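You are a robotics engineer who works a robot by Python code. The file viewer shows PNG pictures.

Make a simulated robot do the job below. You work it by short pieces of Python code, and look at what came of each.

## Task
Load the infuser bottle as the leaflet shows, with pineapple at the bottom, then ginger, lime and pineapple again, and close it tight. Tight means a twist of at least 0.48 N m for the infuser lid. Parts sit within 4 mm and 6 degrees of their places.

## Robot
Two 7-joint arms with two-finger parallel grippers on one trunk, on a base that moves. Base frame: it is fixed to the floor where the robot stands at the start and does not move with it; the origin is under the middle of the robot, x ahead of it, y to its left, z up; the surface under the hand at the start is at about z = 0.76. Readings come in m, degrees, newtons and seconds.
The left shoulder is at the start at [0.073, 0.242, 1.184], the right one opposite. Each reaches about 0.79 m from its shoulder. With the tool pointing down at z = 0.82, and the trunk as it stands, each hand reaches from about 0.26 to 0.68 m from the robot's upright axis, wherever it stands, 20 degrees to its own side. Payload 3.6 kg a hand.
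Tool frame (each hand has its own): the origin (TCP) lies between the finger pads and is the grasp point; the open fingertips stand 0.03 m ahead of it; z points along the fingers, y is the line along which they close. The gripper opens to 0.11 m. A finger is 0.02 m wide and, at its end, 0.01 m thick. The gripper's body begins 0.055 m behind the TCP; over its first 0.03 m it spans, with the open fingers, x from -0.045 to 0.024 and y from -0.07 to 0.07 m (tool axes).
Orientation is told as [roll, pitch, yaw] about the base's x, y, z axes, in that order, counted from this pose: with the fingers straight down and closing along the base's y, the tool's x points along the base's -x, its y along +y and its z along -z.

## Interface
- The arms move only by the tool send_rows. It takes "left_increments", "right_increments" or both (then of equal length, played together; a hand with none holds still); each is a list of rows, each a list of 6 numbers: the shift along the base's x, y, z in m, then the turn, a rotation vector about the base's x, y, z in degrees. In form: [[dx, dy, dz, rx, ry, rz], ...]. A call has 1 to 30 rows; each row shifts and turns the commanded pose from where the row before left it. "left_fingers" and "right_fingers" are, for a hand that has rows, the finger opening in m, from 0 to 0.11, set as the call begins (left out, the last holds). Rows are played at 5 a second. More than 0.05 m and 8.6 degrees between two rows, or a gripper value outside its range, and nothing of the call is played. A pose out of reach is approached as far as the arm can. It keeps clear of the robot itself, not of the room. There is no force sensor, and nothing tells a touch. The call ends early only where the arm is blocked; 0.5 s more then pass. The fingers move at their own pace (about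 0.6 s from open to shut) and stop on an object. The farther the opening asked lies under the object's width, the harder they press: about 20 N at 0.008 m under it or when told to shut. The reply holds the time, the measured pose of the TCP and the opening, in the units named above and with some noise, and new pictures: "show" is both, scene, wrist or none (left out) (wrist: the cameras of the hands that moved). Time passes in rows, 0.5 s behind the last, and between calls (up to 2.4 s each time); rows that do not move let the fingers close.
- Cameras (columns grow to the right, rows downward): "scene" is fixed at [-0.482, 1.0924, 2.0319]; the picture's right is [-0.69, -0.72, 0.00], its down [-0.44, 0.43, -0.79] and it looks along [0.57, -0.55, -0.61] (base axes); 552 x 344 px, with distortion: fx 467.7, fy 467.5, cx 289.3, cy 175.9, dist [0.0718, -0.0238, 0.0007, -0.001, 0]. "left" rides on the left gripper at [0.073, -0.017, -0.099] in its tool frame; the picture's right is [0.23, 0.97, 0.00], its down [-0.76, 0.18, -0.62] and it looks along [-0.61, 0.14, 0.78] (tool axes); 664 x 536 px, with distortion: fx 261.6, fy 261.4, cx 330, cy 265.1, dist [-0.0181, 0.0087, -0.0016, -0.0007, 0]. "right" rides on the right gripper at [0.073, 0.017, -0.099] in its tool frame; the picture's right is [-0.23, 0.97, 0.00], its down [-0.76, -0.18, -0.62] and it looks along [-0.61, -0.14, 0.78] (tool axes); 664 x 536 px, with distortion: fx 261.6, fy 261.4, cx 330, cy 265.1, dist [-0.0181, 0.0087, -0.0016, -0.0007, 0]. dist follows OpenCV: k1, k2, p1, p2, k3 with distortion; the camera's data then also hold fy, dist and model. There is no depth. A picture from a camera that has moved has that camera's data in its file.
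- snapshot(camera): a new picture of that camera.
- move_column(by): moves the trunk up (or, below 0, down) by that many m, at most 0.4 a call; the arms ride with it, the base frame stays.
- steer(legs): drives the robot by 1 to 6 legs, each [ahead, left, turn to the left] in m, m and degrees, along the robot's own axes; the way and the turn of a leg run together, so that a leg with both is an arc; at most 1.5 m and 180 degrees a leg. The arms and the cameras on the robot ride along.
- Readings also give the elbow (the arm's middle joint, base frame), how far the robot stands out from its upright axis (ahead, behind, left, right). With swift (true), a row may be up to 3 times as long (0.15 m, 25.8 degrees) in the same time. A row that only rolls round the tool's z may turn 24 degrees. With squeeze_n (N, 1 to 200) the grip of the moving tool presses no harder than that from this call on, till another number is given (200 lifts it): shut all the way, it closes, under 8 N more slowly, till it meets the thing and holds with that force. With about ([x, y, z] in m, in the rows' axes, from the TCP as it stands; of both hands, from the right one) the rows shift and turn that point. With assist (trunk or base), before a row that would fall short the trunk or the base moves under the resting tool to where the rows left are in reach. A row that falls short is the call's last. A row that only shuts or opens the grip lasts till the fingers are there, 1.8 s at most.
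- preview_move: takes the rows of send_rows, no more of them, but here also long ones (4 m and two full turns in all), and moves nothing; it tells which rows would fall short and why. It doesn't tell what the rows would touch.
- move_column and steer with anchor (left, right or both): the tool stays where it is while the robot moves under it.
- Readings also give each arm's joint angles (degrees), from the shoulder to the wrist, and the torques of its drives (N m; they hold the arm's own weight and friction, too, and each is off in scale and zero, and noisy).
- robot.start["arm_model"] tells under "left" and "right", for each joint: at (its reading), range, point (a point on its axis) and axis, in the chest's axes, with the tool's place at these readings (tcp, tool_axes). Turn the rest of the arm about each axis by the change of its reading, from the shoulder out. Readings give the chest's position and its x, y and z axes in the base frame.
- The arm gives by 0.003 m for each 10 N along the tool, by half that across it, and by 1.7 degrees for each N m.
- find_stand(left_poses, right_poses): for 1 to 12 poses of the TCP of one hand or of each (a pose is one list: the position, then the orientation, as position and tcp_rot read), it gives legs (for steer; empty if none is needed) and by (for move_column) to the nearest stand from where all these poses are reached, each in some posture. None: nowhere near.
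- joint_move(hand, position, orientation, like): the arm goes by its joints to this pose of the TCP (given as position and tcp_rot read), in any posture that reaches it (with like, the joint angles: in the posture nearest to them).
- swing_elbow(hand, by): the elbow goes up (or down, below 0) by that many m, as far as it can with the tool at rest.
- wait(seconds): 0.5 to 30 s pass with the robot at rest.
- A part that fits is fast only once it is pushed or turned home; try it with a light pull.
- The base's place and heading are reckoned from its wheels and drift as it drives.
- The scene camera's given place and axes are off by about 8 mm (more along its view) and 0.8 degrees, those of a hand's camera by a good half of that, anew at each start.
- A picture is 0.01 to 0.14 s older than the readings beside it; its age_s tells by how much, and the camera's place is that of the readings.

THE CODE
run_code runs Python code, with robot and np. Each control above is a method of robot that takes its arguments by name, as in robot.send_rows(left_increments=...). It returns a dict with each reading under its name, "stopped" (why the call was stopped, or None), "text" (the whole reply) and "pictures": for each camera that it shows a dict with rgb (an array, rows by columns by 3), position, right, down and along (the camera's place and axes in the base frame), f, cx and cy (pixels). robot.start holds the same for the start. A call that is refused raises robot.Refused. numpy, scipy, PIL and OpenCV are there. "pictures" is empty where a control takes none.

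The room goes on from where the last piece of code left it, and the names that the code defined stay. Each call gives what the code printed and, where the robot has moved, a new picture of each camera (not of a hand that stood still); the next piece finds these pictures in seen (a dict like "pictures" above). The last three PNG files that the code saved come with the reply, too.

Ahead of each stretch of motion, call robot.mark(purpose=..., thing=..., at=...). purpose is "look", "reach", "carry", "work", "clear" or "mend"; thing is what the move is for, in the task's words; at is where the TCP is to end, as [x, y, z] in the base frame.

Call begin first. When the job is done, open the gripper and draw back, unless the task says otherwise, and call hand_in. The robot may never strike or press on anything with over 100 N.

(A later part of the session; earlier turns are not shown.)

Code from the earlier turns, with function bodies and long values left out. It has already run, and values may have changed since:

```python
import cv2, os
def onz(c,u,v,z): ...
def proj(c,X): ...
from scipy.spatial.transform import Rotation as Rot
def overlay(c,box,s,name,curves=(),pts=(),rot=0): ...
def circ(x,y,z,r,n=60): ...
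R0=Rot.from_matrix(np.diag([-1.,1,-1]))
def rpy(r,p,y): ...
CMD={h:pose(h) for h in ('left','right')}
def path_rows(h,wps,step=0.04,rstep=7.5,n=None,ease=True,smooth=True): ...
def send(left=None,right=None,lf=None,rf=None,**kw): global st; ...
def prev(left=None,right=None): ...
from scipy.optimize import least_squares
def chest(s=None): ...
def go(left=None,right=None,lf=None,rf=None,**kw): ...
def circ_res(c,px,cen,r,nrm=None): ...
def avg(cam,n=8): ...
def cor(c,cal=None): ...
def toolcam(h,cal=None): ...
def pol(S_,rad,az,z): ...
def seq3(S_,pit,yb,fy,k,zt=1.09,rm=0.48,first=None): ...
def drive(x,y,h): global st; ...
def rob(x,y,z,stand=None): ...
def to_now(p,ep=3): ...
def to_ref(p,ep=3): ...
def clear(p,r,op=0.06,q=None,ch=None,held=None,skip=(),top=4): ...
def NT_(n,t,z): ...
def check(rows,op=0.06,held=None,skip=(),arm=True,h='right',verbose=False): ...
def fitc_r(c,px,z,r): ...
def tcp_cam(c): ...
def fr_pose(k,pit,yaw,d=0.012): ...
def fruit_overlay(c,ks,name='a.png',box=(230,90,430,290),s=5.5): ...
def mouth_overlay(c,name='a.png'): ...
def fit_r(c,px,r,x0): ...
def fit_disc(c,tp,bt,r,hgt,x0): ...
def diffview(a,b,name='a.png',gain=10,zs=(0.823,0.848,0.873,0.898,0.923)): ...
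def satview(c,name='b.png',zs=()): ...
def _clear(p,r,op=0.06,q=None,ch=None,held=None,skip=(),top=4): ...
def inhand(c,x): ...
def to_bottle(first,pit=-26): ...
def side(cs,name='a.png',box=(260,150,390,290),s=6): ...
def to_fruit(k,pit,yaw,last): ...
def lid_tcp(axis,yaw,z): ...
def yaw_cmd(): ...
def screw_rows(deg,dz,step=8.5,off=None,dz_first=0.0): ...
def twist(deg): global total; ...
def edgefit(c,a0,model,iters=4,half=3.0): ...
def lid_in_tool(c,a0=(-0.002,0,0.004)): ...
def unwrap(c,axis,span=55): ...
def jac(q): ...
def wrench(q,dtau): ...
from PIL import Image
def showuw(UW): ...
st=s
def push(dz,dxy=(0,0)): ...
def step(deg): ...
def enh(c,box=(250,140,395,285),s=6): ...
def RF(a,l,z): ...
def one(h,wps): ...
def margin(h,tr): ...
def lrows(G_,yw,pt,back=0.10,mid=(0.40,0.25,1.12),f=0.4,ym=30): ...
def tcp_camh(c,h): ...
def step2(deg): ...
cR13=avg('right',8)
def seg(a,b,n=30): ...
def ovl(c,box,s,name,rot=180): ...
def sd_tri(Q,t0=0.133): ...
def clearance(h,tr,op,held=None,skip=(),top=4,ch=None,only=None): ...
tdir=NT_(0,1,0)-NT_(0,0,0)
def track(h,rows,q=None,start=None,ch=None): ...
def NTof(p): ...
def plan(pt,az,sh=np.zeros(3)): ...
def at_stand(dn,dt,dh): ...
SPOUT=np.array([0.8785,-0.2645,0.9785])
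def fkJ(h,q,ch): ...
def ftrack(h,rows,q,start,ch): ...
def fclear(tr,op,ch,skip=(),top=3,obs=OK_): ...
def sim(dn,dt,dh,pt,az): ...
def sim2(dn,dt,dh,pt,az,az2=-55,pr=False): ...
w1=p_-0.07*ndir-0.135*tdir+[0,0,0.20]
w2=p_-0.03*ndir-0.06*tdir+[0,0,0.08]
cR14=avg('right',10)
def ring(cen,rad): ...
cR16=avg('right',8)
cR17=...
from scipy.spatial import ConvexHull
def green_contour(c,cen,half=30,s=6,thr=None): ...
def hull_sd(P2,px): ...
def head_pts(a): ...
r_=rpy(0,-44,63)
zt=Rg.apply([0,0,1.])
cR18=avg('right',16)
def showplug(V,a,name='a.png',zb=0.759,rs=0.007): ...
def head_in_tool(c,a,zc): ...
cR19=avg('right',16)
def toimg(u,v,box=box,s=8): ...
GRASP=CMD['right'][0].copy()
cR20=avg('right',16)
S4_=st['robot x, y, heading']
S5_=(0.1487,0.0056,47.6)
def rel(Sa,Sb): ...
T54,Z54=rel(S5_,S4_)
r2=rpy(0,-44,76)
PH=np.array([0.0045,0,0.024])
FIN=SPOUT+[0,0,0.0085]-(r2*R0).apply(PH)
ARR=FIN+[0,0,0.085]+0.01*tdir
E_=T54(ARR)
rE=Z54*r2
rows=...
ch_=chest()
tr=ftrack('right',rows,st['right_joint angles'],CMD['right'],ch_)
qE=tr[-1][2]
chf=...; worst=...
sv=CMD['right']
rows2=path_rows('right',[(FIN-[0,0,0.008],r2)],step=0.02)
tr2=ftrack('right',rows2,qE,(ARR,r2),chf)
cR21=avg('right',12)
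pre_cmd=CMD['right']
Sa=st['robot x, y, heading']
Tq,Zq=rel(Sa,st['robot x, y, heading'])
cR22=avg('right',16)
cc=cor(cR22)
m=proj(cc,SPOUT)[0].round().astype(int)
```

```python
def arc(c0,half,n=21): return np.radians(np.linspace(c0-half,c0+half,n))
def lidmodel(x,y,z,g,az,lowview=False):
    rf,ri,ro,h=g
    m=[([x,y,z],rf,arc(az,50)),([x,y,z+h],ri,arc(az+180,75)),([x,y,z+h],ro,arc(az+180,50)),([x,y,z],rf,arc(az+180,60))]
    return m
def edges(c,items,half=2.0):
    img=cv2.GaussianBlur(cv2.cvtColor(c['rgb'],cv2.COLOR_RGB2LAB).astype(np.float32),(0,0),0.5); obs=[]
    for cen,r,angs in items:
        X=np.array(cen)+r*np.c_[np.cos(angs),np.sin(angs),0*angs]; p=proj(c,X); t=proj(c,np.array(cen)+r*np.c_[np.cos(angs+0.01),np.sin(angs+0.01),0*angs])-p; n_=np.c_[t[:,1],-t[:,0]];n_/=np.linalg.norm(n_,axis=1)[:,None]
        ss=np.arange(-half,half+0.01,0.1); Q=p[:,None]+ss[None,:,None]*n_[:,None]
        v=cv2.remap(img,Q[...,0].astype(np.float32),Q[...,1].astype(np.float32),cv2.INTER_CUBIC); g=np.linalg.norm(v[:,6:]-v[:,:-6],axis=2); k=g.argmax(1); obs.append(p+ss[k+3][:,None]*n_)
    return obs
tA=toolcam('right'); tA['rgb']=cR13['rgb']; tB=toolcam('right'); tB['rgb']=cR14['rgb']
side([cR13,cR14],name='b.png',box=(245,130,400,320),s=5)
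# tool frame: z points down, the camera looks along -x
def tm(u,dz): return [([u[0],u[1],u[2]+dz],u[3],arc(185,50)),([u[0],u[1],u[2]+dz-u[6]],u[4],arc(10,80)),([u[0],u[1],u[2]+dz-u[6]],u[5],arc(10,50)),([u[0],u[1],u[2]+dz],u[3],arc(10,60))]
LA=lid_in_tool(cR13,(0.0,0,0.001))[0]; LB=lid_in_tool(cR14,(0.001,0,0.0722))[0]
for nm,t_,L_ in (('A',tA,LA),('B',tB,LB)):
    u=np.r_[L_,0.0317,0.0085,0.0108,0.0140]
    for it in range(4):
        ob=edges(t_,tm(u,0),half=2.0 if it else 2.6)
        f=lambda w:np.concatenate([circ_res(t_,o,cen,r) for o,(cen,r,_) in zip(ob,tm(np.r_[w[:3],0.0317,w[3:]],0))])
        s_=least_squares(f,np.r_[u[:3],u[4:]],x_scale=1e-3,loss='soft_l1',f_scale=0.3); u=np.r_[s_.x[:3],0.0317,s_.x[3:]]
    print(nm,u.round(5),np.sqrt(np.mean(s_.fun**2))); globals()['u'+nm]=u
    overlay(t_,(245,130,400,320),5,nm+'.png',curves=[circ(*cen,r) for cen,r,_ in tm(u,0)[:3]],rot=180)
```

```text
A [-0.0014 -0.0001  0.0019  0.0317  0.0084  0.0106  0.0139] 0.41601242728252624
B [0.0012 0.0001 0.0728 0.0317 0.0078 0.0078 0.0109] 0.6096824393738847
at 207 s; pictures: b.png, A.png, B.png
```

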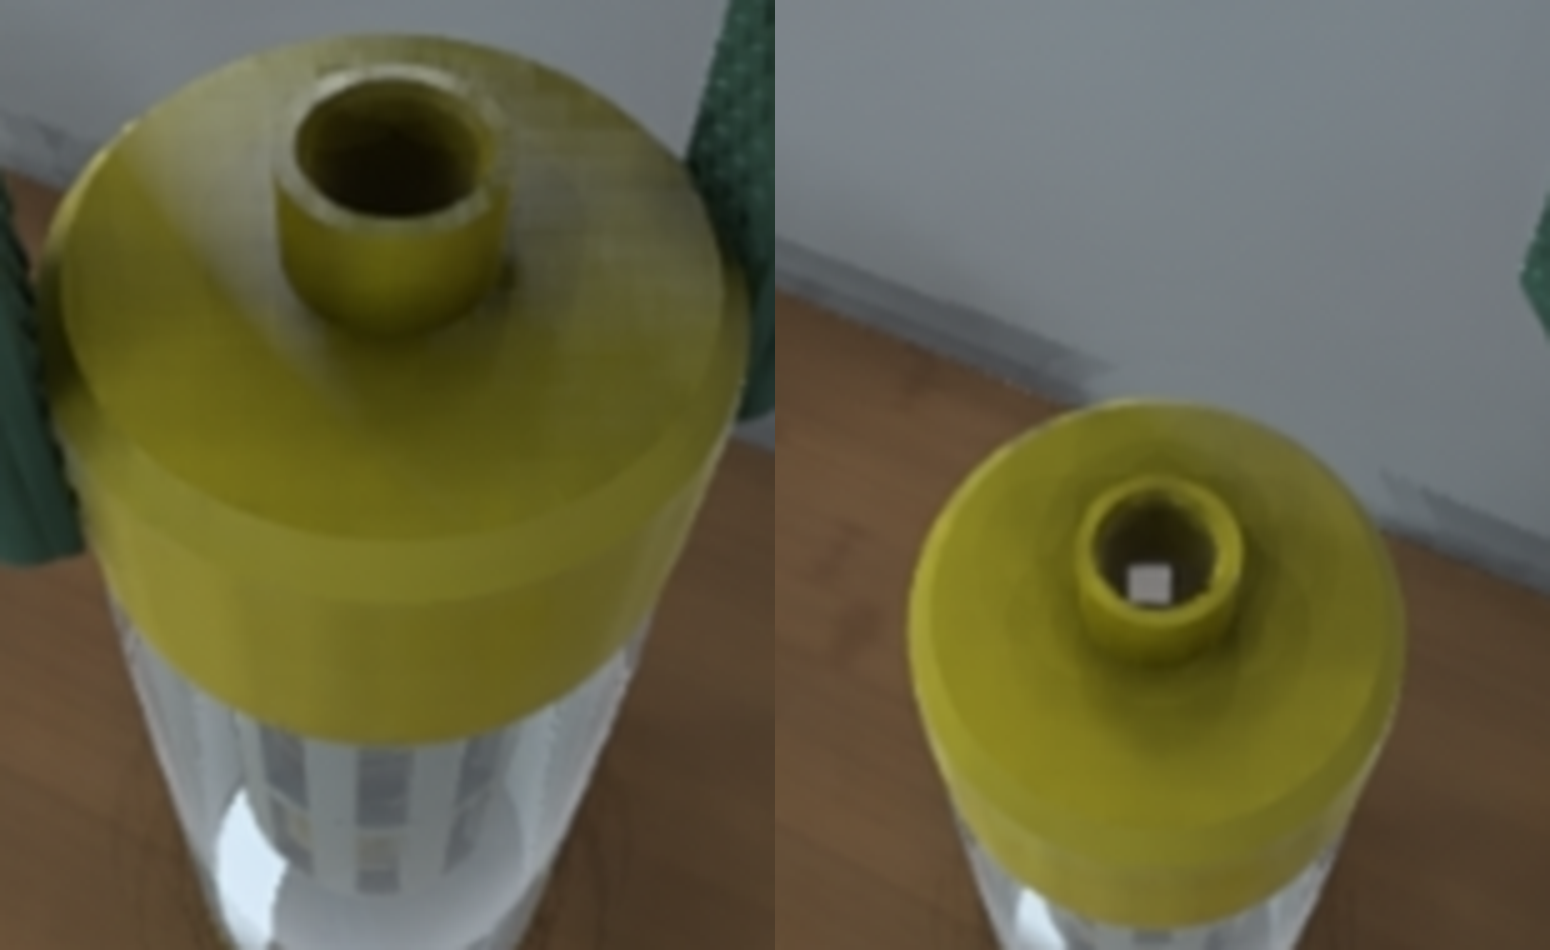

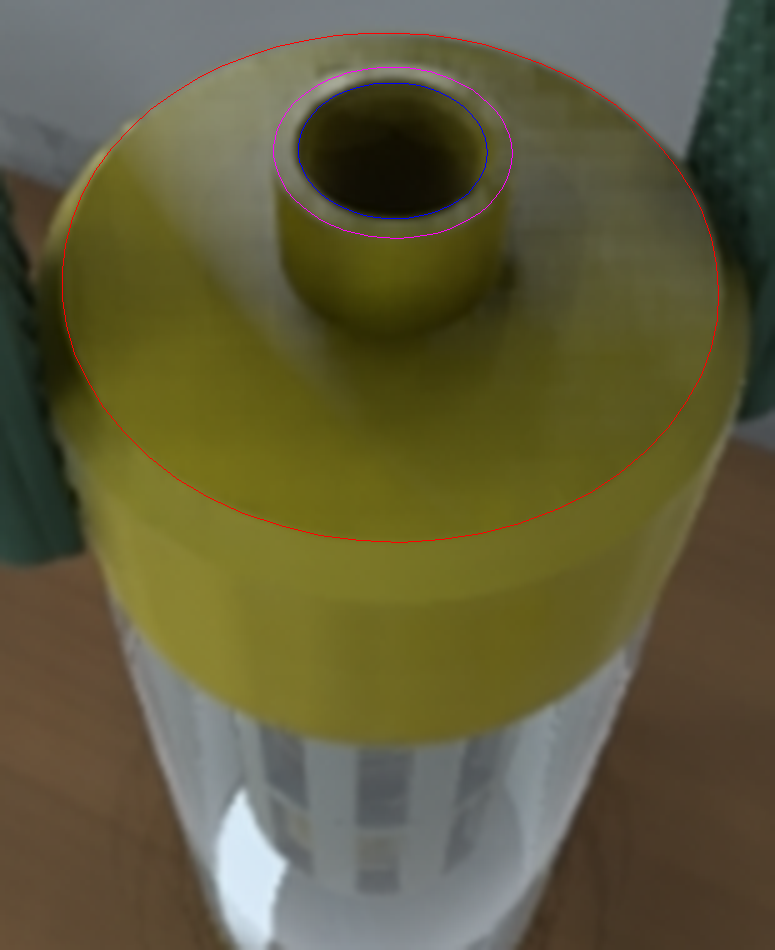

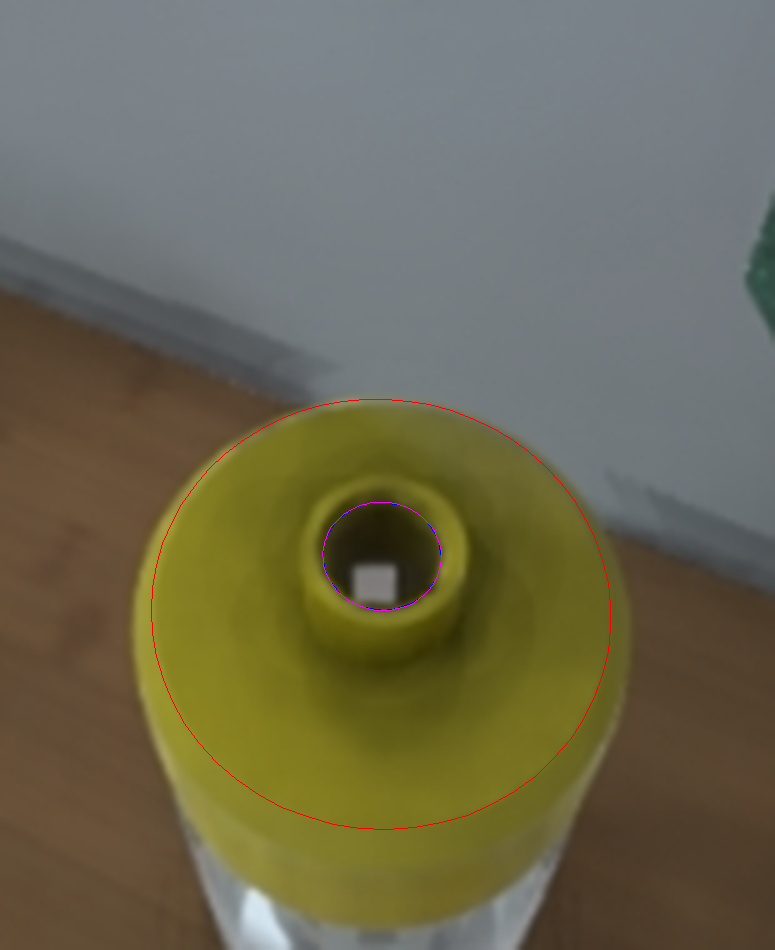

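```python
G_L=(0.0317,0.0084,0.0106,0.0139)
def fitlid(c,x0,name=None,items=(0,1,2,3)):
    cc=cor(c); az=np.degrees(np.arctan2(*(np.array(x0[:2])-cc['position'][:2])[::-1])); x=np.array(x0,float)
    M=lambda x:[lidmodel(*x,G_L,az)[i] for i in items]
    for it in range(5):
        ob=edges(cc,M(x),half=1.6 if it>1 else 2.2)
        s_=least_squares(lambda w:np.concatenate([circ_res(cc,o,cen,r) for o,(cen,r,_) in zip(ob,M(w))]),x,x_scale=1e-3,loss='soft_l1',f_scale=0.3); x=s_.x
    if name:
        m=proj(cc,x)[0].round().astype(int); overlay(cc,(m[0]-75,max(m[1]-55,0),m[0]+75,m[1]+65),8,name,curves=[circ(*cen,r) for cen,r,_ in lidmodel(*x,G_L,az)[:3]],rot=180)
    return x,float(np.sqrt(np.mean(s_.fun**2)))
cc=cor(cR22); bx=(292-75,12,292+75,132); u=toimg(608,370,bx); X=onz(cc,*u,0.980); print(X)
LID22,e=fitlid(cR22,[X[0],X[1],0.9661],'a.png'); print(LID22,e)
# the plug in the tool frame
t=toolcam('right'); t['rgb']=cR21['rgb']; dn=np.array([np.sin(np.radians(44)),0,np.cos(np.radians(44))]); fw=np.array([-dn[2],0,dn[0]])
def tcirc(cen,r,n=40): a_=np.linspace(0,2*np.pi,n); return cen+r*(np.outer(np.cos(a_),fw)+np.outer(np.sin(a_),[0,1,0]))
hb=np.array([0.0098,0.0002,0.0302])+0.0005*fw
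overlay(t,(270,190,380,275),10,'b.png',curves=[tcirc(hb,0.0119),tcirc(hb-0.0148*dn,0.0119),tcirc(hb+0.004*dn,0.0071),tcirc(hb+0.0057*dn,0.0058)],rot=180)
```

```text
[ 0.8794 -0.2646  0.98  ]
[ 0.8804 -0.2626  0.9646] 0.30230270122686576
at 207 s; pictures: a.png, b.png
```

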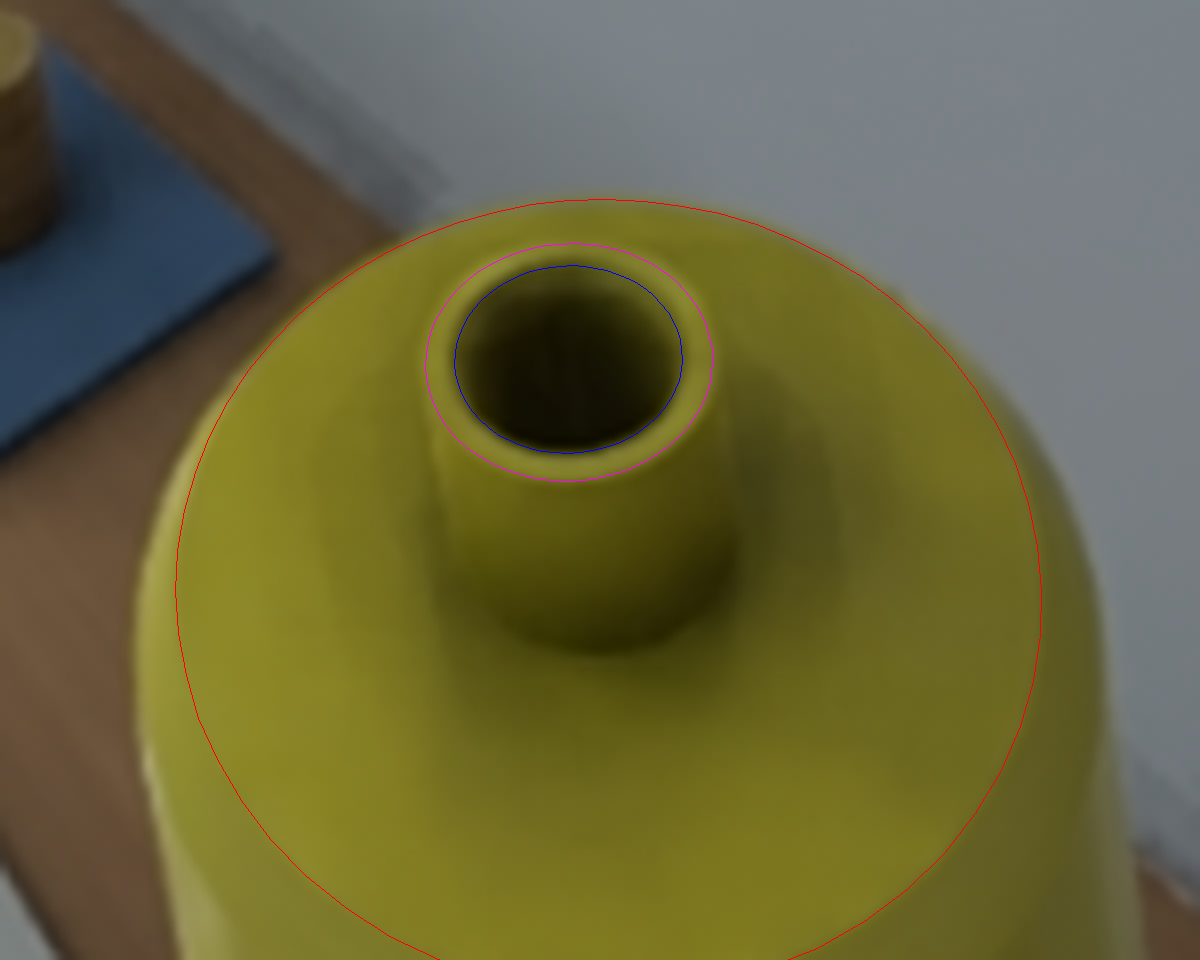

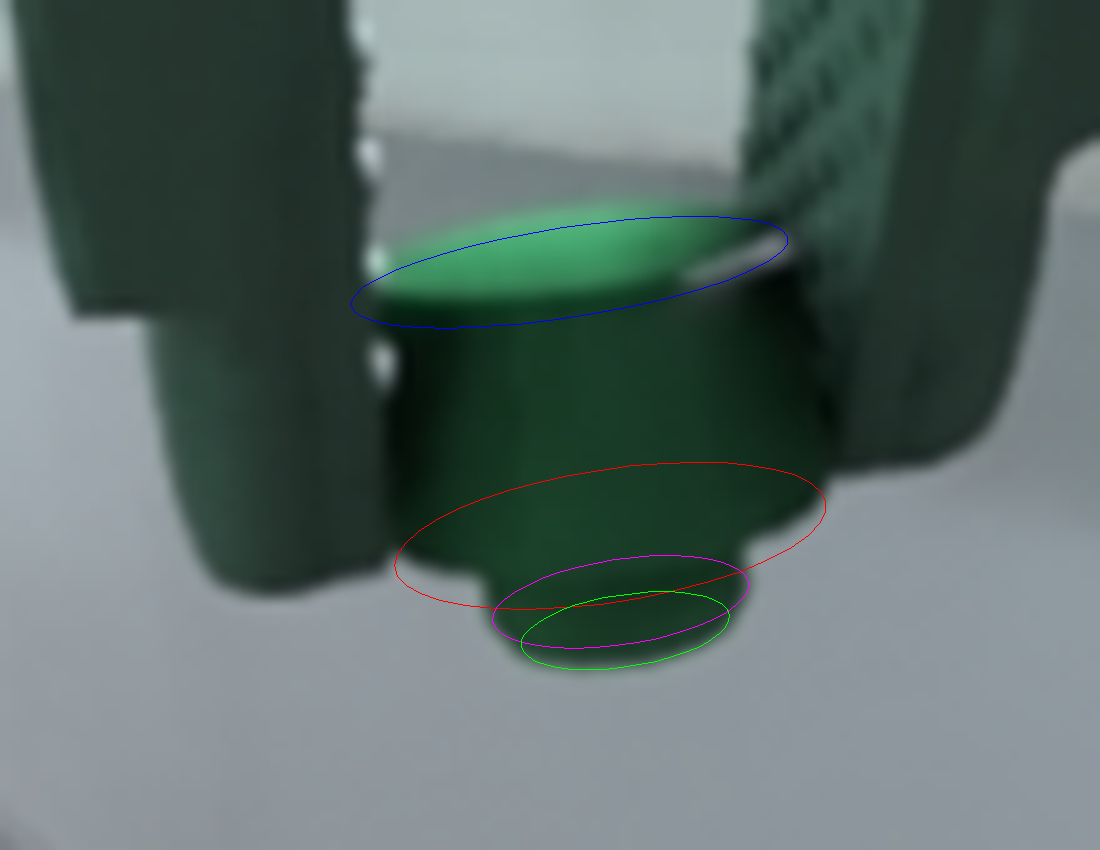

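```python
def sil_edges(c,X,half=1.8,step=1.5):
    P2=proj(c,X); H=P2[ConvexHull(P2).vertices]; H=np.r_[H,H[:1]]; d=np.r_[0,np.cumsum(np.linalg.norm(np.diff(H,axis=0),axis=1))]
    s=np.arange(0,d[-1],step); f=lambda s:np.c_[np.interp(s%d[-1],d,H[:,0]),np.interp(s%d[-1],d,H[:,1])]
    p=f(s); t_=f(s+1)-f(s-1); n_=np.c_[t_[:,1],-t_[:,0]]; n_/=np.linalg.norm(n_,axis=1)[:,None]
    img=c['rgb'].astype(np.float32); ss=np.arange(-half,half+0.01,0.1); Q=p[:,None]+ss[None,:,None]*n_[:,None]
    v=cv2.remap(img,Q[...,0].astype(np.float32),Q[...,1].astype(np.float32),cv2.INTER_CUBIC).mean(2); v=(v/255)**2.2
    g=np.abs(v[:,6:]-v[:,:-6]); k=g.argmax(1); ok=(k>0)&(k<g.shape[1]-1)&(np.abs(v[:,0]-v[:,-1])>0.3*np.maximum(v[:,0],v[:,-1]))
    return (p+ss[k+3][:,None]*n_)[ok]
def head_pts2(a): return np.r_[circ(a[0],a[1],a[2],a[3]-0.0008,48),circ(a[0],a[1],a[2]-0.0008,a[3],48),circ(a[0],a[1],a[2]-a[4],a[3],48)]
VV=[cR16,cR17,cR18,cR19]; cmds=[np.array([0.809,0.1472,0.9735]),np.array([0.8311,0.2078,0.8726]),np.array([0.8407,0.259,0.8176]),np.array([0.8497,0.2808,0.7949])]
for c,k in zip(VV,cmds): print((tcp_cam(c)[0]-k).round(4))
for mode in (0,0.5,1):
    V=[]
    for c,k in zip(VV,cmds):
        cc=cor(c); cc['position']=cc['position']+mode*(k-tcp_cam(c)[0]); V.append(cc)
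    b=np.array([0.8574,0.2916,0.7812,0.012,0.015]); sh=np.zeros((4,2))
    for it in range(4):
        E=[sil_edges(dict(c,cx=c['cx']+s_[0],cy=c['cy']+s_[1]),head_pts2(b),half=2.5 if it==0 else 1.6) for c,s_ in zip(V,sh)]
        def f(w):
            S=w[5:].reshape(4,2); r=[hull_sd(proj(c,head_pts2(w[:5]))+s_,e)/0.3/np.sqrt(3) for c,s_,e in zip(V,S,E)]
            return np.concatenate(r+[(s_/(0.0006*261/np.linalg.norm(c['position']-w[:3]))) for c,s_ in zip(V,S)])
        s_=least_squares(f,np.r_[b,sh.ravel()],x_scale=np.r_[[1e-3]*5,[1]*8],loss='soft_l1'); b=s_.x[:5]; sh=s_.x[5:].reshape(4,2)
    cov=np.linalg.inv(s_.jac.T@s_.jac); pc=tcp_cam(cR19)[0]*(1-mode)+mode*cmds[3]
    fwd=np.array([np.cos(np.radians(63)),np.sin(np.radians(63)),0])
    print(mode,b.round(4),np.sqrt(np.diag(cov))[:5].round(4),'ahead of TCP19',round((b[:3]-pc)@fwd,4),'dz top',round(b[2]-pc[2],4),[len(e) for e in E],sh.round(1).ravel())
```

```text
[ 0.0015  0.0006 -0.0002]
[ 0.0005 -0.0001 -0.001 ]
[ 0.0013 -0.0011 -0.0002]
[0.0003 0.001  0.0004]
0 [0.8586 0.2937 0.78   0.0125 0.0144] [0.0007 0.0011 0.0007 0.0001 0.0001] ahead of TCP19 0.0145 dz top -0.0153 [37, 57, 83, 100] [-0.5 -0.2 -0.1 -0.3 -0.2  0.6  2.6  0.4]
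0.5 [0.858  0.2936 0.7803 0.0125 0.0144] [0.0008 0.0012 0.0007 0.0001 0.0001] ahead of TCP19 0.0146 dz top -0.0148 [38, 57, 85, 100] [-0.6 -0.4 -0.3  0.3  0.4  0.6  1.3 -0.2]
1 [0.8571 0.2929 0.7806 0.0124 0.0144] [0.0008 0.0012 0.0008 0.0001 0.0001] ahead of TCP19 0.0141 dz top -0.0143 [36, 57, 84, 100] [-0.5 -0.3 -0.3  1.1  1.3  0.7  0.4 -0.8]
at 207 s; pictures: none, as the robot has not moved
```

```python
STEM=hb+0.0062*dn+0.0014*fw+[0,0.0002,0]; print(STEM, STEM@fw)
def stem_world(c):
    pc,rc=tcp_camh(c,'right'); return pc+(rc*R0).apply(STEM)
gap=LID22+[0,0,0.0139]-stem_world(cR22); print(gap)
tgt=CMD['right'][0]+gap+[0,0,0.008]
rows=path_rows('right',[(tgt,None)],step=0.02)
ch_=chest(); tr=ftrack('right',rows,st['right_joint angles'],CMD['right'],ch_); print(len(rows),fclear(tr,0.024,ch_,top=3))
s=go(right=rows); cR23=avg('right',16); cS23=avg('scene',24); print(tcp_cam(cR23))
x0=stem_world(cR23)-[0,0,0.0219]
LID23,e=fitlid(cR23,x0,'a.png'); print(LID23,e,LID23+[0,0,0.0139]-stem_world(cR23))
Image.fromarray(cS23['rgb']).crop((280,80,320,120)).resize((960,960),Image.BICUBIC).save('b.png')
```

```text
[0.0127 0.0004 0.036 ] 0.015829152744542937
[ 0.0032 -0.0032 -0.0783]
5 [(0.048, 'cam', 'grleaf', 4), (0.059, 'body', 'lolleaf', 4), (0.071, 'body', 'grleaf', 4)]
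every row is in reach
t 209.0 stopped: None
right [0.8767, -0.2771, 1.0222] [0.3, -44.0, 75.4] open 0.0237 | cmd [ 0.8799 -0.2786  1.0221] [ -0.  -44.   75.9]
   q [85.4, 106.5, -90.7, 56.8, -61.8, 90.5, 65.2] tau [2.93, 4.67, 5.44, 0.21, 0.89, 0.07, -0.03] elbow [0.5646, -0.3596, 1.1969]
(array([ 0.8754, -0.2779,  1.0211]), array([  0.1624, -43.8262,  75.4818]))
[ 0.8788 -0.2631  0.9645] 0.7983685528266218 [-0.0001 -0.0005 -0.0079]
at 209 s; pictures: scene, right, a.png, b.png
```

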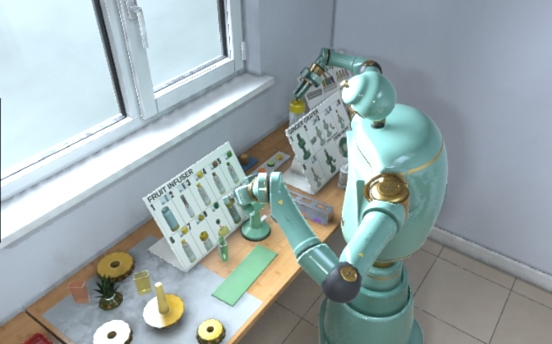

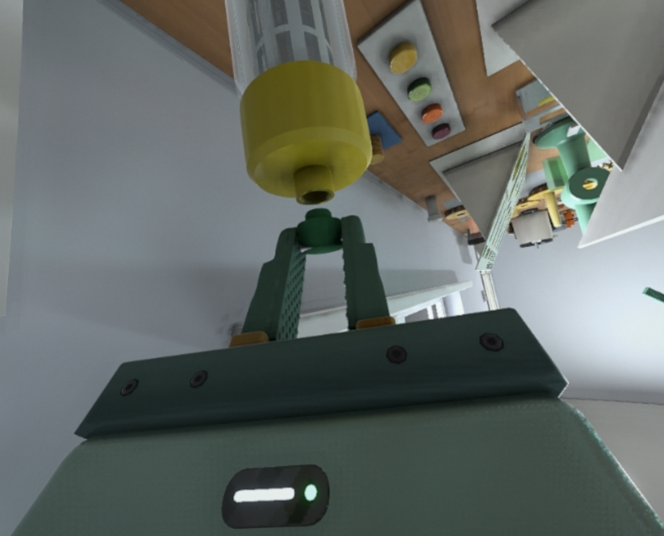

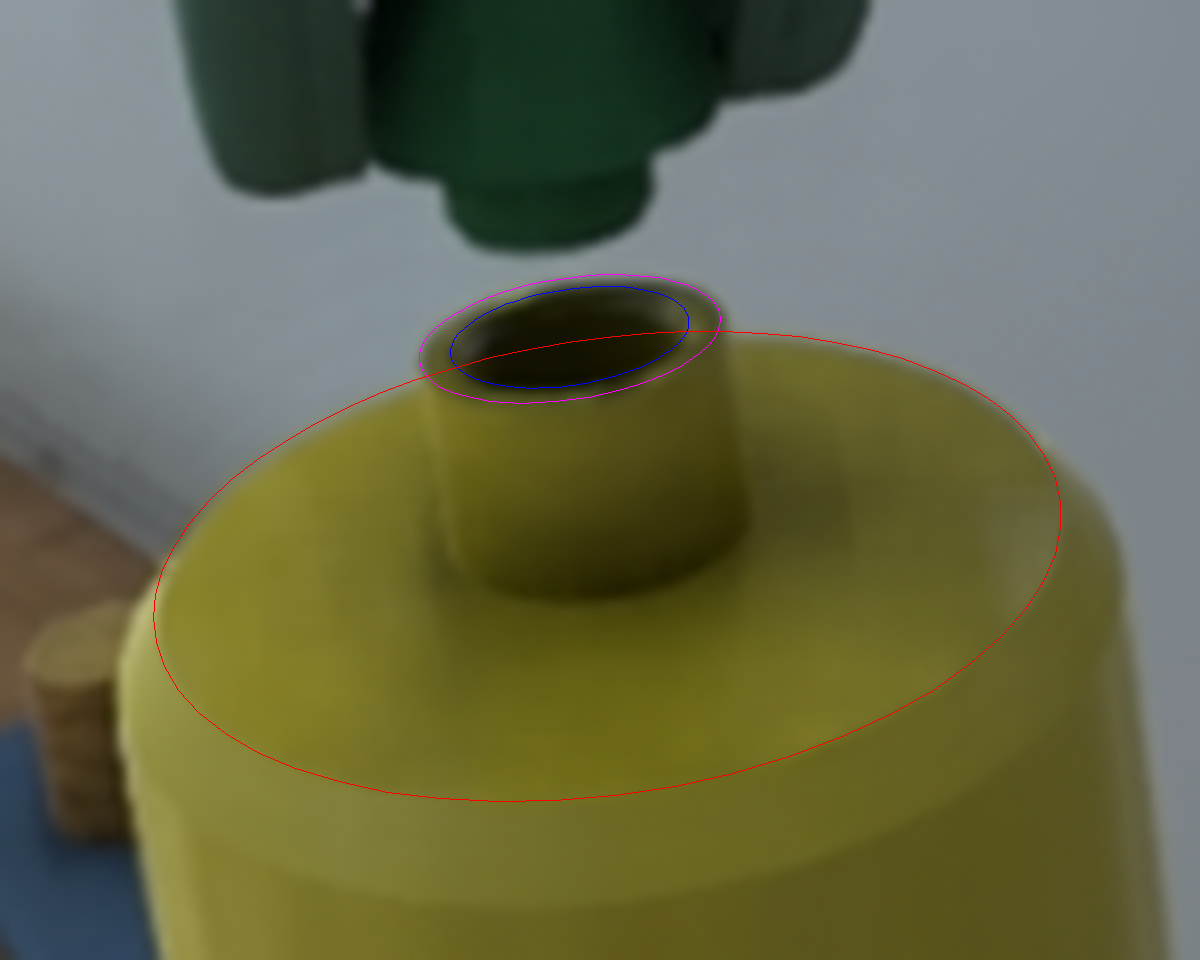

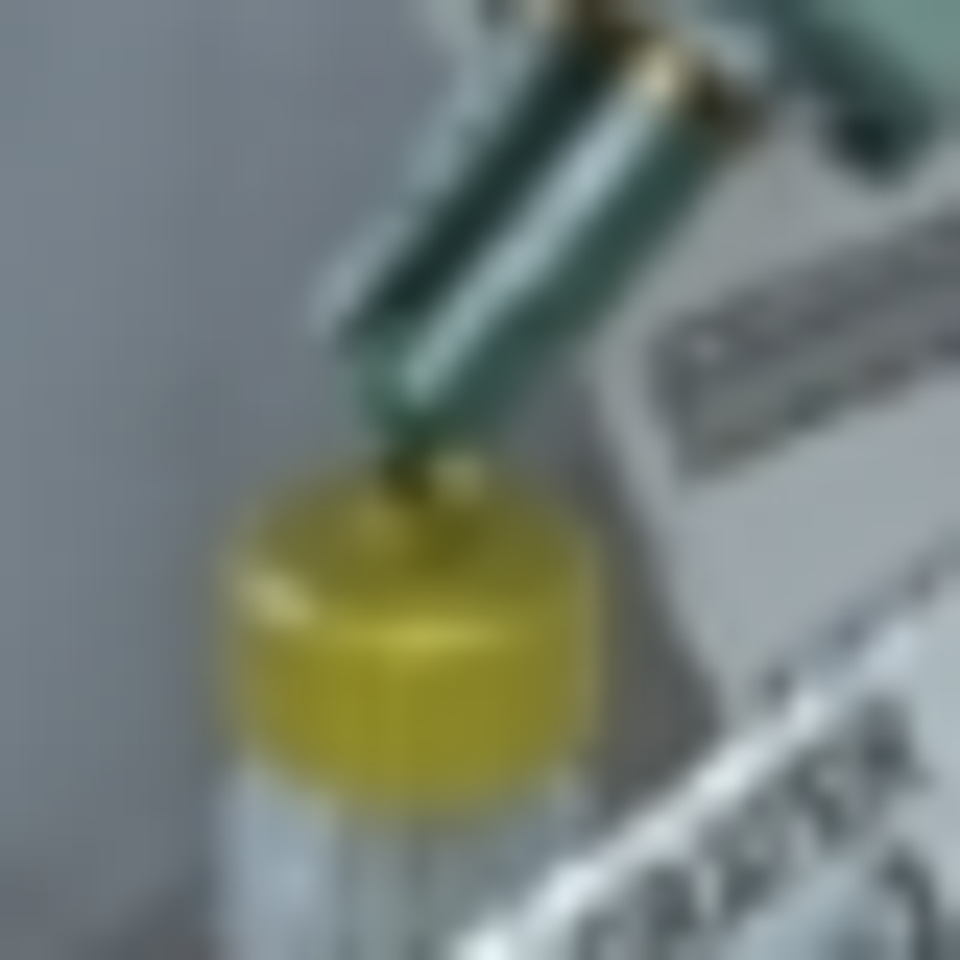

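```python
T_FREE=np.array(st['right_joint torques'])
s=send(right=[[-0.0001,-0.0004,-0.005,0,0,0],[0,0,-0.004,0,0,0],[0,0,-0.003,0,0,0]])
q=s['right_joint angles']; tau=np.array(s['right_joint torques']); print(wrench(q,tau-T_FREE).round(2))
cR24=avg('right',12); print(tcp_cam(cR24))
x0=stem_world(cR24)-[0,0,0.0099]
LID24,e=fitlid(cR24,x0,items=(0,2,3)); print(LID24,e,LID24+[0,0,0.0139]-stem_world(cR24))
side([cR23,cR24],box=(265,160,375,270),s=8)
```

```text
t 209.9 stopped: None
right [0.8777, -0.2761, 1.01] [0.2, -44.0, 75.4] open 0.0237 | cmd [ 0.8798 -0.279   1.0101] [ -0.  -44.   75.9]
   q [85.9, 105.7, -93.7, 55.8, -59.3, 89.0, 63.8] tau [2.72, 4.16, 5.89, -0.33, 0.71, 0.1, -0.09] elbow [0.5658, -0.3562, 1.1958]
[ 3.89 -1.65  1.35 -0.09  0.64  0.66]
(array([ 0.877 , -0.2782,  1.0099]), array([  0.2176, -43.8936,  75.4823]))
[ 0.8804 -0.2626  0.9658] 0.44726285799362164 [-0.0001  0.0001  0.0046]
at 210 s; pictures: scene, right, a.png
```

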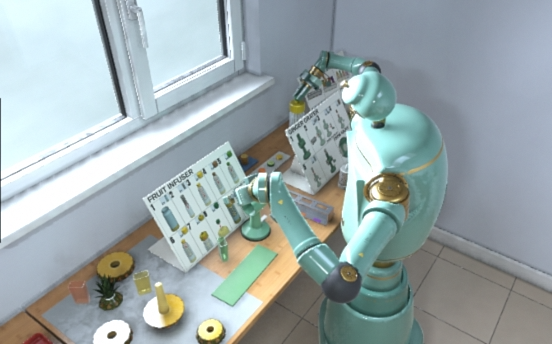

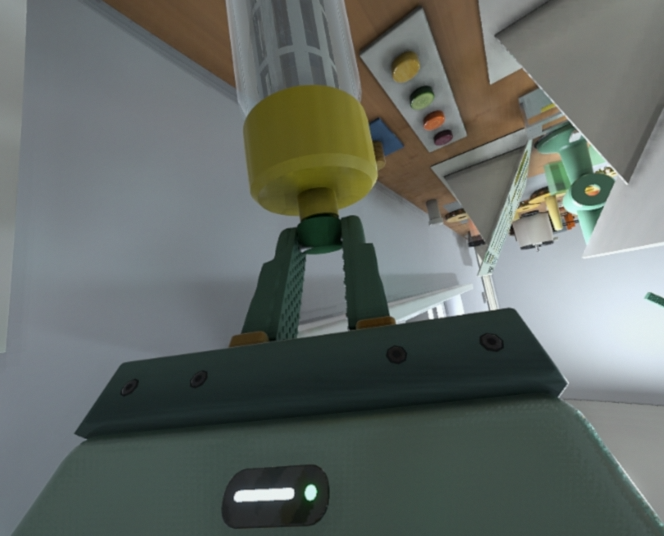

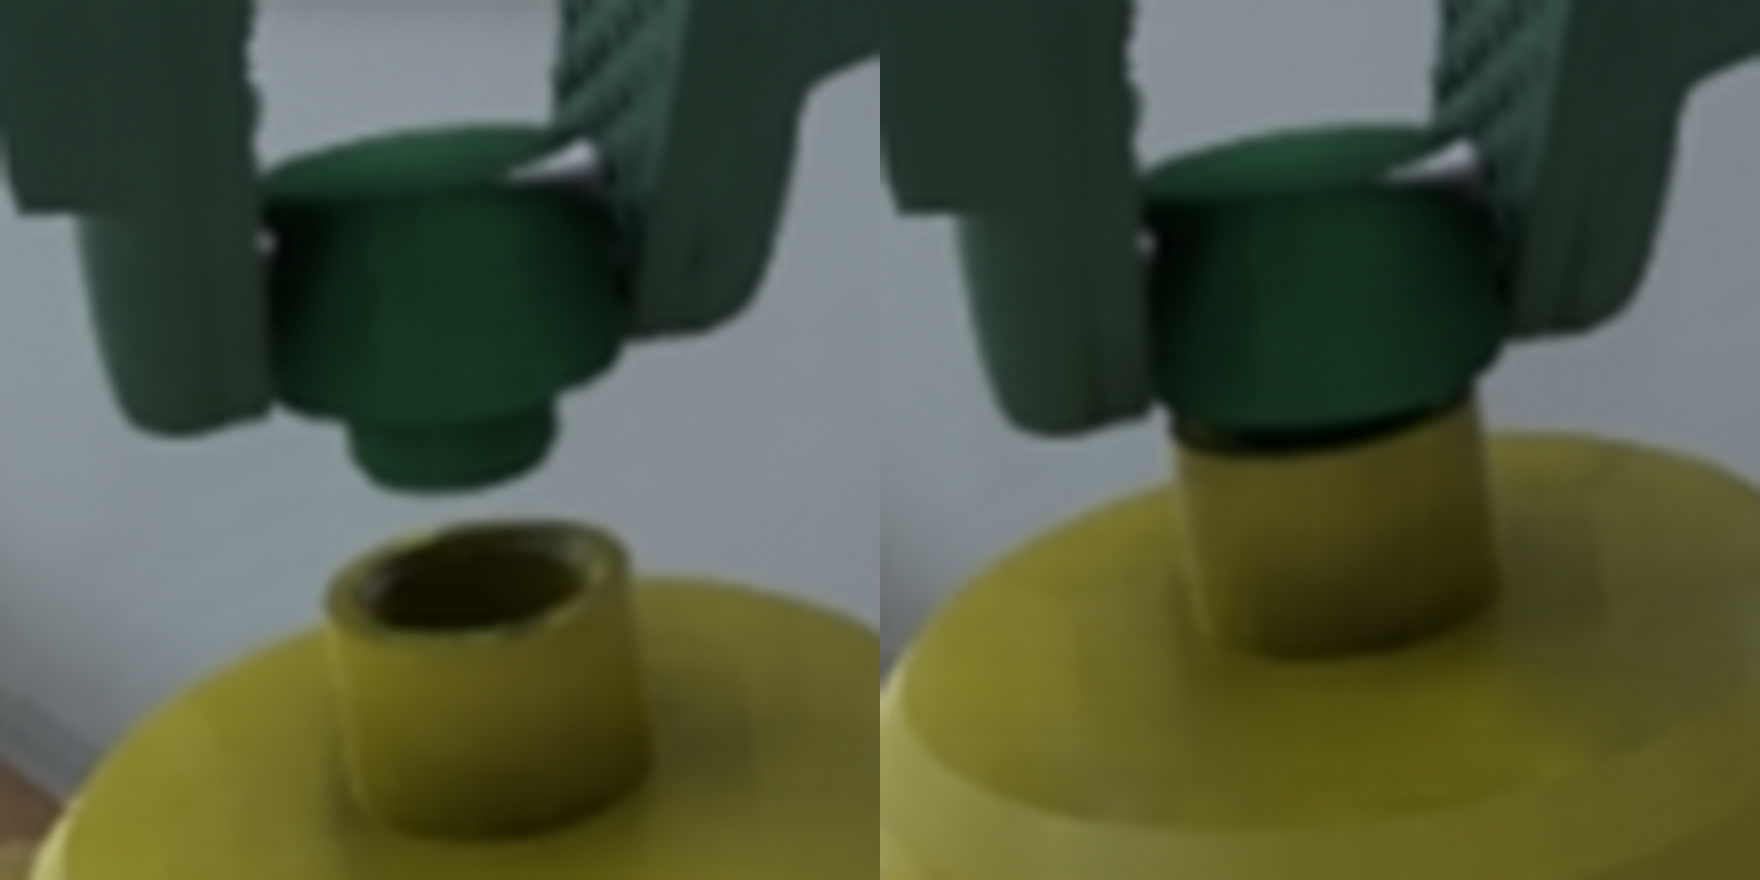

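```python
robot.mark(purpose='work',thing='green plug',at=[float(v) for v in CMD['right'][0]-[0,0,0.003]])
fw_w=np.array([np.cos(np.radians(76)),np.sin(np.radians(76))])
s=send(right=[[0,0,-0.003,0,0,0],[0.0005*fw_w[0],0.0005*fw_w[1],-0.0035,0,0,0],[0.0005*fw_w[0],0.0005*fw_w[1],-0.003,0,0,0]])
q=s['right_joint angles']; tau=np.array(s['right_joint torques']); print(wrench(q,tau-T_FREE).round(2))
cR25=avg('right',12); print(tcp_cam(cR25))
x0=stem_world(cR25)-[0,0,0.007]
LID25,e=fitlid(cR25,x0,items=(0,3)); print(LID25,e,LID25+[0,0,0.0139]-stem_world(cR25))
side([cR24,cR25],box=(265,160,375,270),s=8)
```

```text
t 210.7 stopped: None
right [0.8762, -0.2773, 1.0069] [-0.3, -44.5, 75.5] open 0.0237 | cmd [ 0.88   -0.2781  1.0006] [ -0.  -44.   75.9]
   q [86.2, 105.7, -95.1, 55.8, -57.8, 88.0, 63.2] tau [0.12, 1.67, 0.42, 1.08, -0.85, -0.52, -0.04] elbow [0.5658, -0.3562, 1.1958]
[  3.24   0.42 -15.69   0.24   0.42   0.47]
(array([ 0.8754, -0.2782,  1.0064]), array([ -0.3598, -44.3239,  75.5428]))
[ 0.88   -0.2622  0.9646] 0.497192829843696 [0.0007 0.0005 0.0067]
at 211 s; pictures: scene, a.png
```

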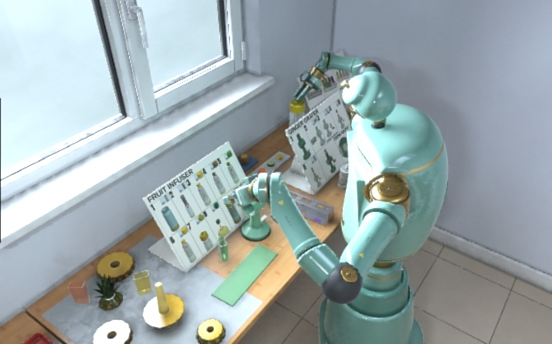

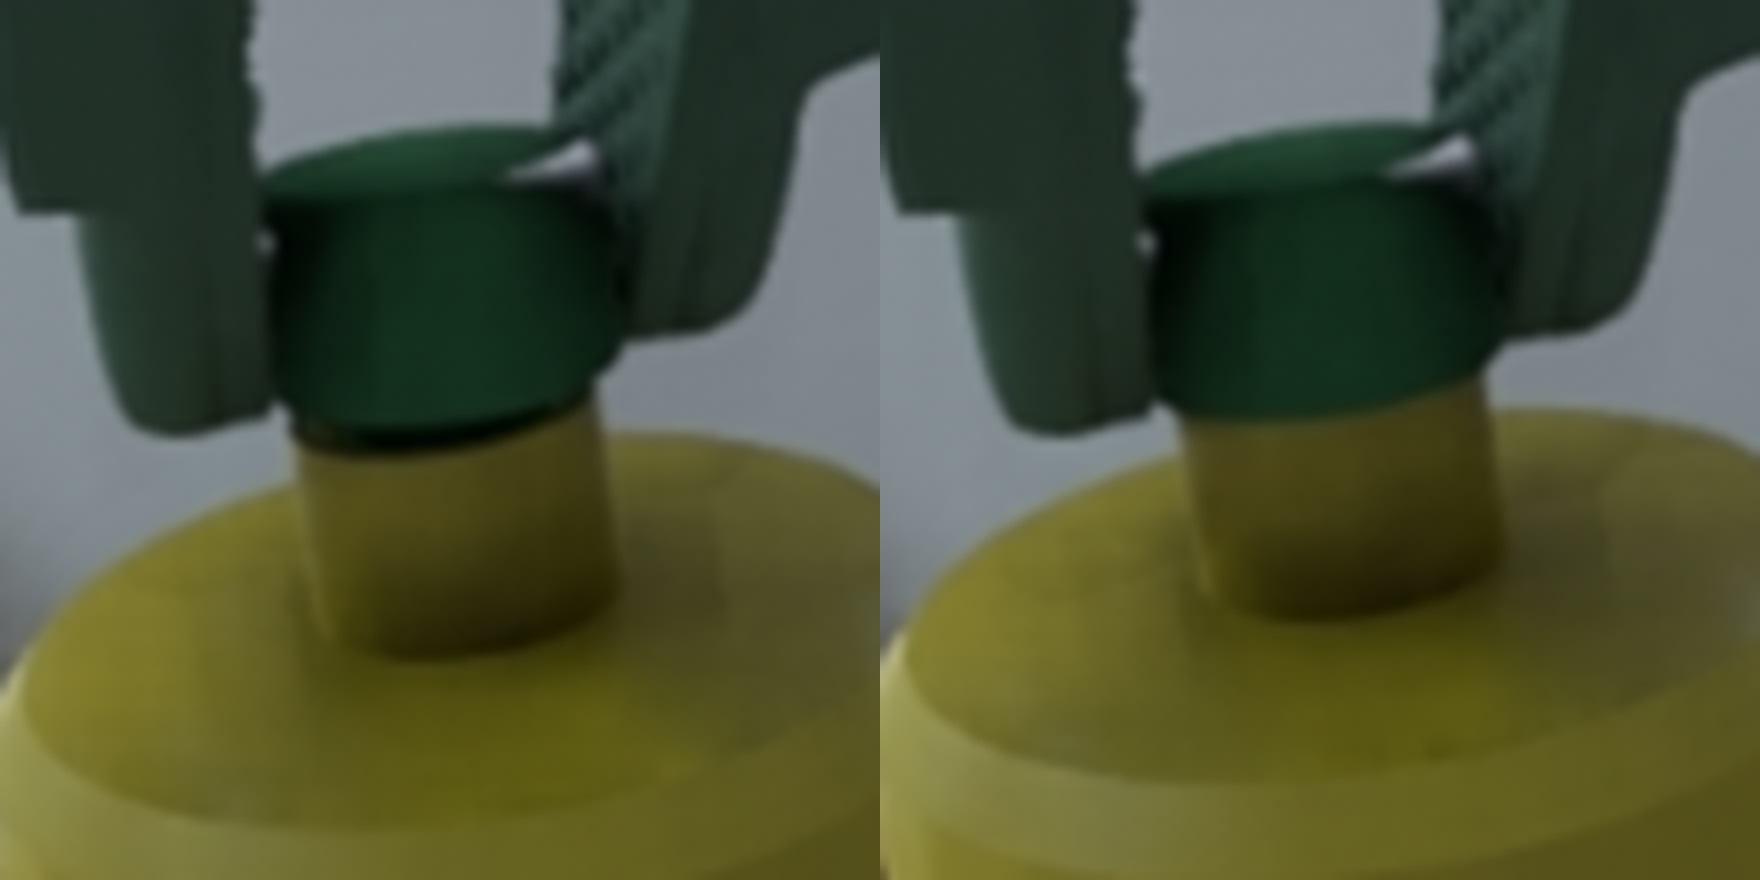

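```python
s=send(right=[[0.0004*fw_w[0],0.0004*fw_w[1],-0.0035,0,0,0]])
q=s['right_joint angles']; tau=np.array(s['right_joint torques']); print(wrench(q,tau-T_FREE).round(2))
cR26=avg('right',12); print(tcp_cam(cR26))
x0=stem_world(cR26)-[0,0,0.007]
LID26,e=fitlid(cR26,x0,items=(0,3)); print(LID26,e,LID26+[0,0,0.0139]-stem_world(cR26))
side([cR25,cR26],box=(265,160,375,270),s=8)
```

```text
t 211.3 stopped: None
right [0.8757, -0.2772, 1.0067] [-0.4, -44.8, 75.6] open 0.0236 | cmd [ 0.8801 -0.2777  0.9971] [ -0.  -44.   75.9]
   q [86.3, 105.8, -95.5, 55.9, -57.0, 87.7, 63.0] tau [-1.99, -0.55, -2.35, 1.61, -2.04, -0.73, -0.12] elbow [0.5615, -0.3612, 1.1961]
[  6.55   0.16 -24.22   0.28   1.05   1.2 ]
(array([ 0.8752, -0.2775,  1.0058]), array([ -0.4426, -44.7782,  75.6015]))
[ 0.88   -0.2611  0.9642] 0.6440630769099521 [0.0008 0.0006 0.0069]
at 211 s; pictures: scene, a.png
```

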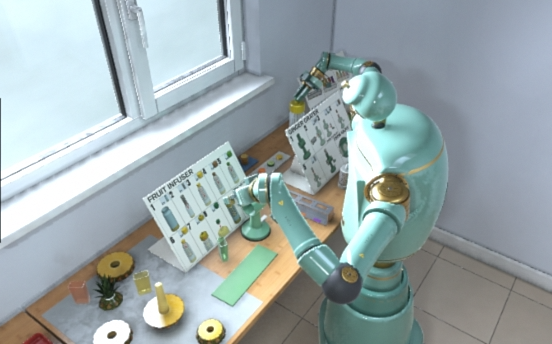

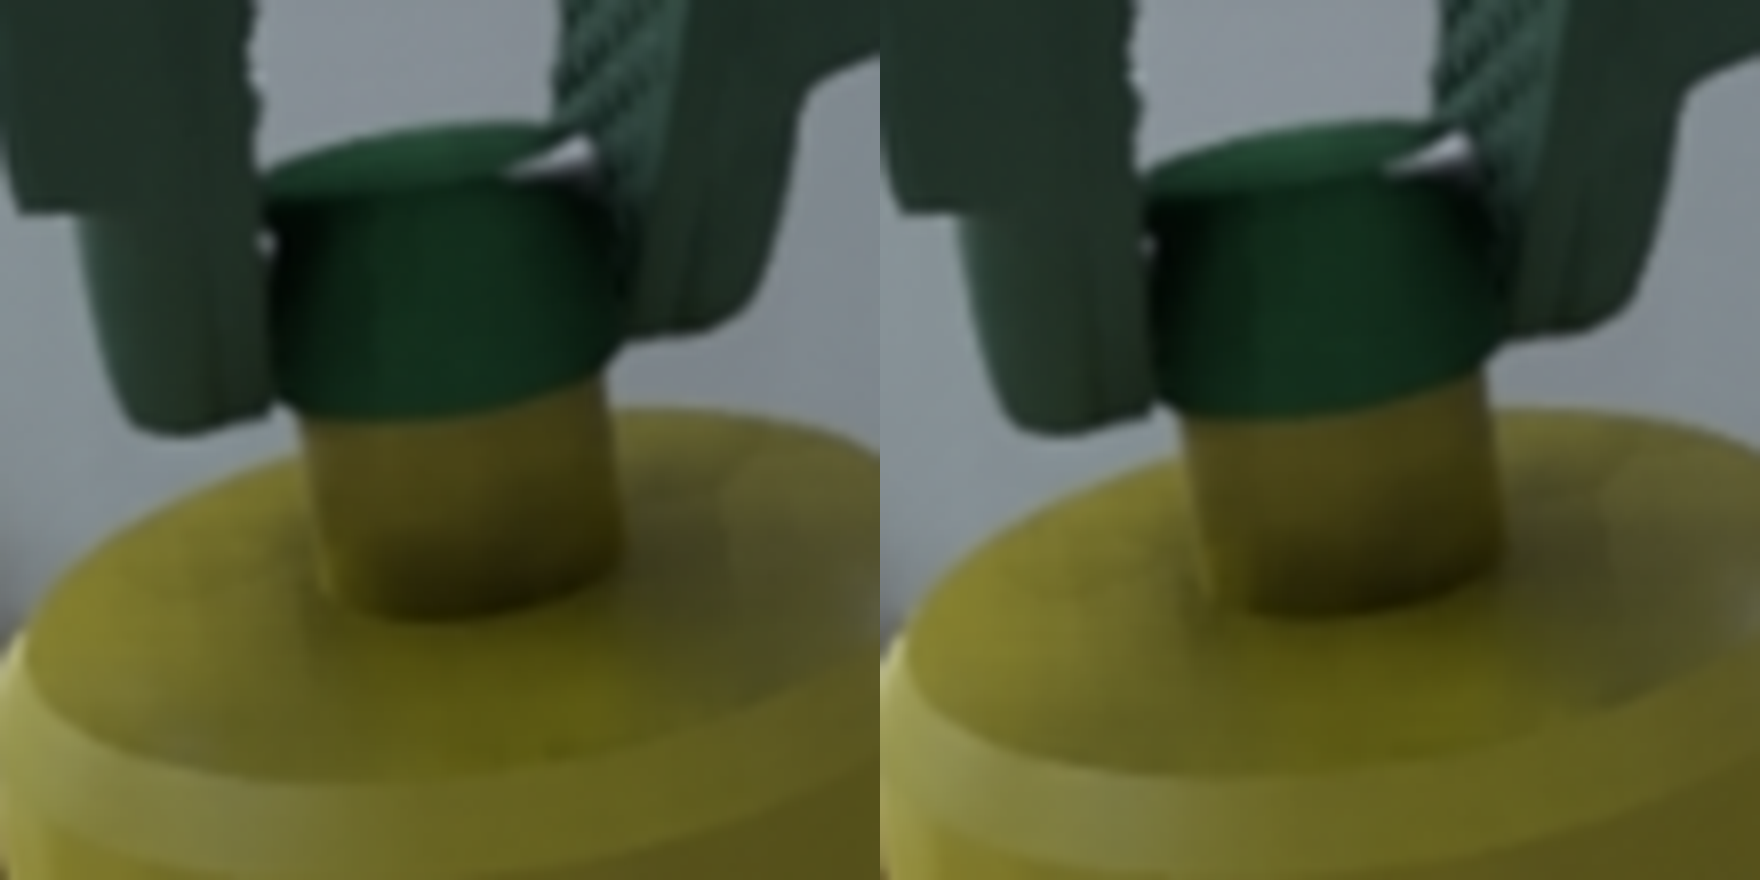

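```python
s=send(right=[[-0.0007*fw_w[0],-0.0007*fw_w[1],0.006,0,0,0],[-0.0007*fw_w[0],-0.0007*fw_w[1],0.0045,0,0,0],[0,0,0.0032,0,0,0]])
q=s['right_joint angles']; tau=np.array(s['right_joint torques']); print(wrench(q,tau-T_FREE).round(2))
cR27=avg('right',12); print(tcp_cam(cR27))
x0=stem_world(cR27)-[0,0,0.007]
LID27,e=fitlid(cR27,x0,items=(0,3)); print(LID27,e,LID27+[0,0,0.0139]-stem_world(cR27))
side([cR24,cR26,cR27],box=(265,160,375,270),s=6)
```

```text
t 212.3 stopped: None
right [0.8773, -0.2758, 1.0094] [0.1, -43.8, 75.5] open 0.0237 | cmd [ 0.8798 -0.279   1.0108] [ -0.  -44.   75.9]
   q [85.2, 106.0, -93.3, 56.7, -58.9, 88.3, 64.3] tau [2.94, 4.11, 7.02, -0.73, 1.33, 0.35, -0.12] elbow [0.5634, -0.3601, 1.1967]
[ 5.89 -2.62  3.54  0.34  0.84  0.99]
(array([ 0.8768, -0.2772,  1.0092]), array([  0.1001, -43.8175,  75.4765]))
[ 0.8819 -0.2588  0.9662] 0.547084626505004 [0.0016 0.003  0.0057]
at 212 s; pictures: scene, a.png
```

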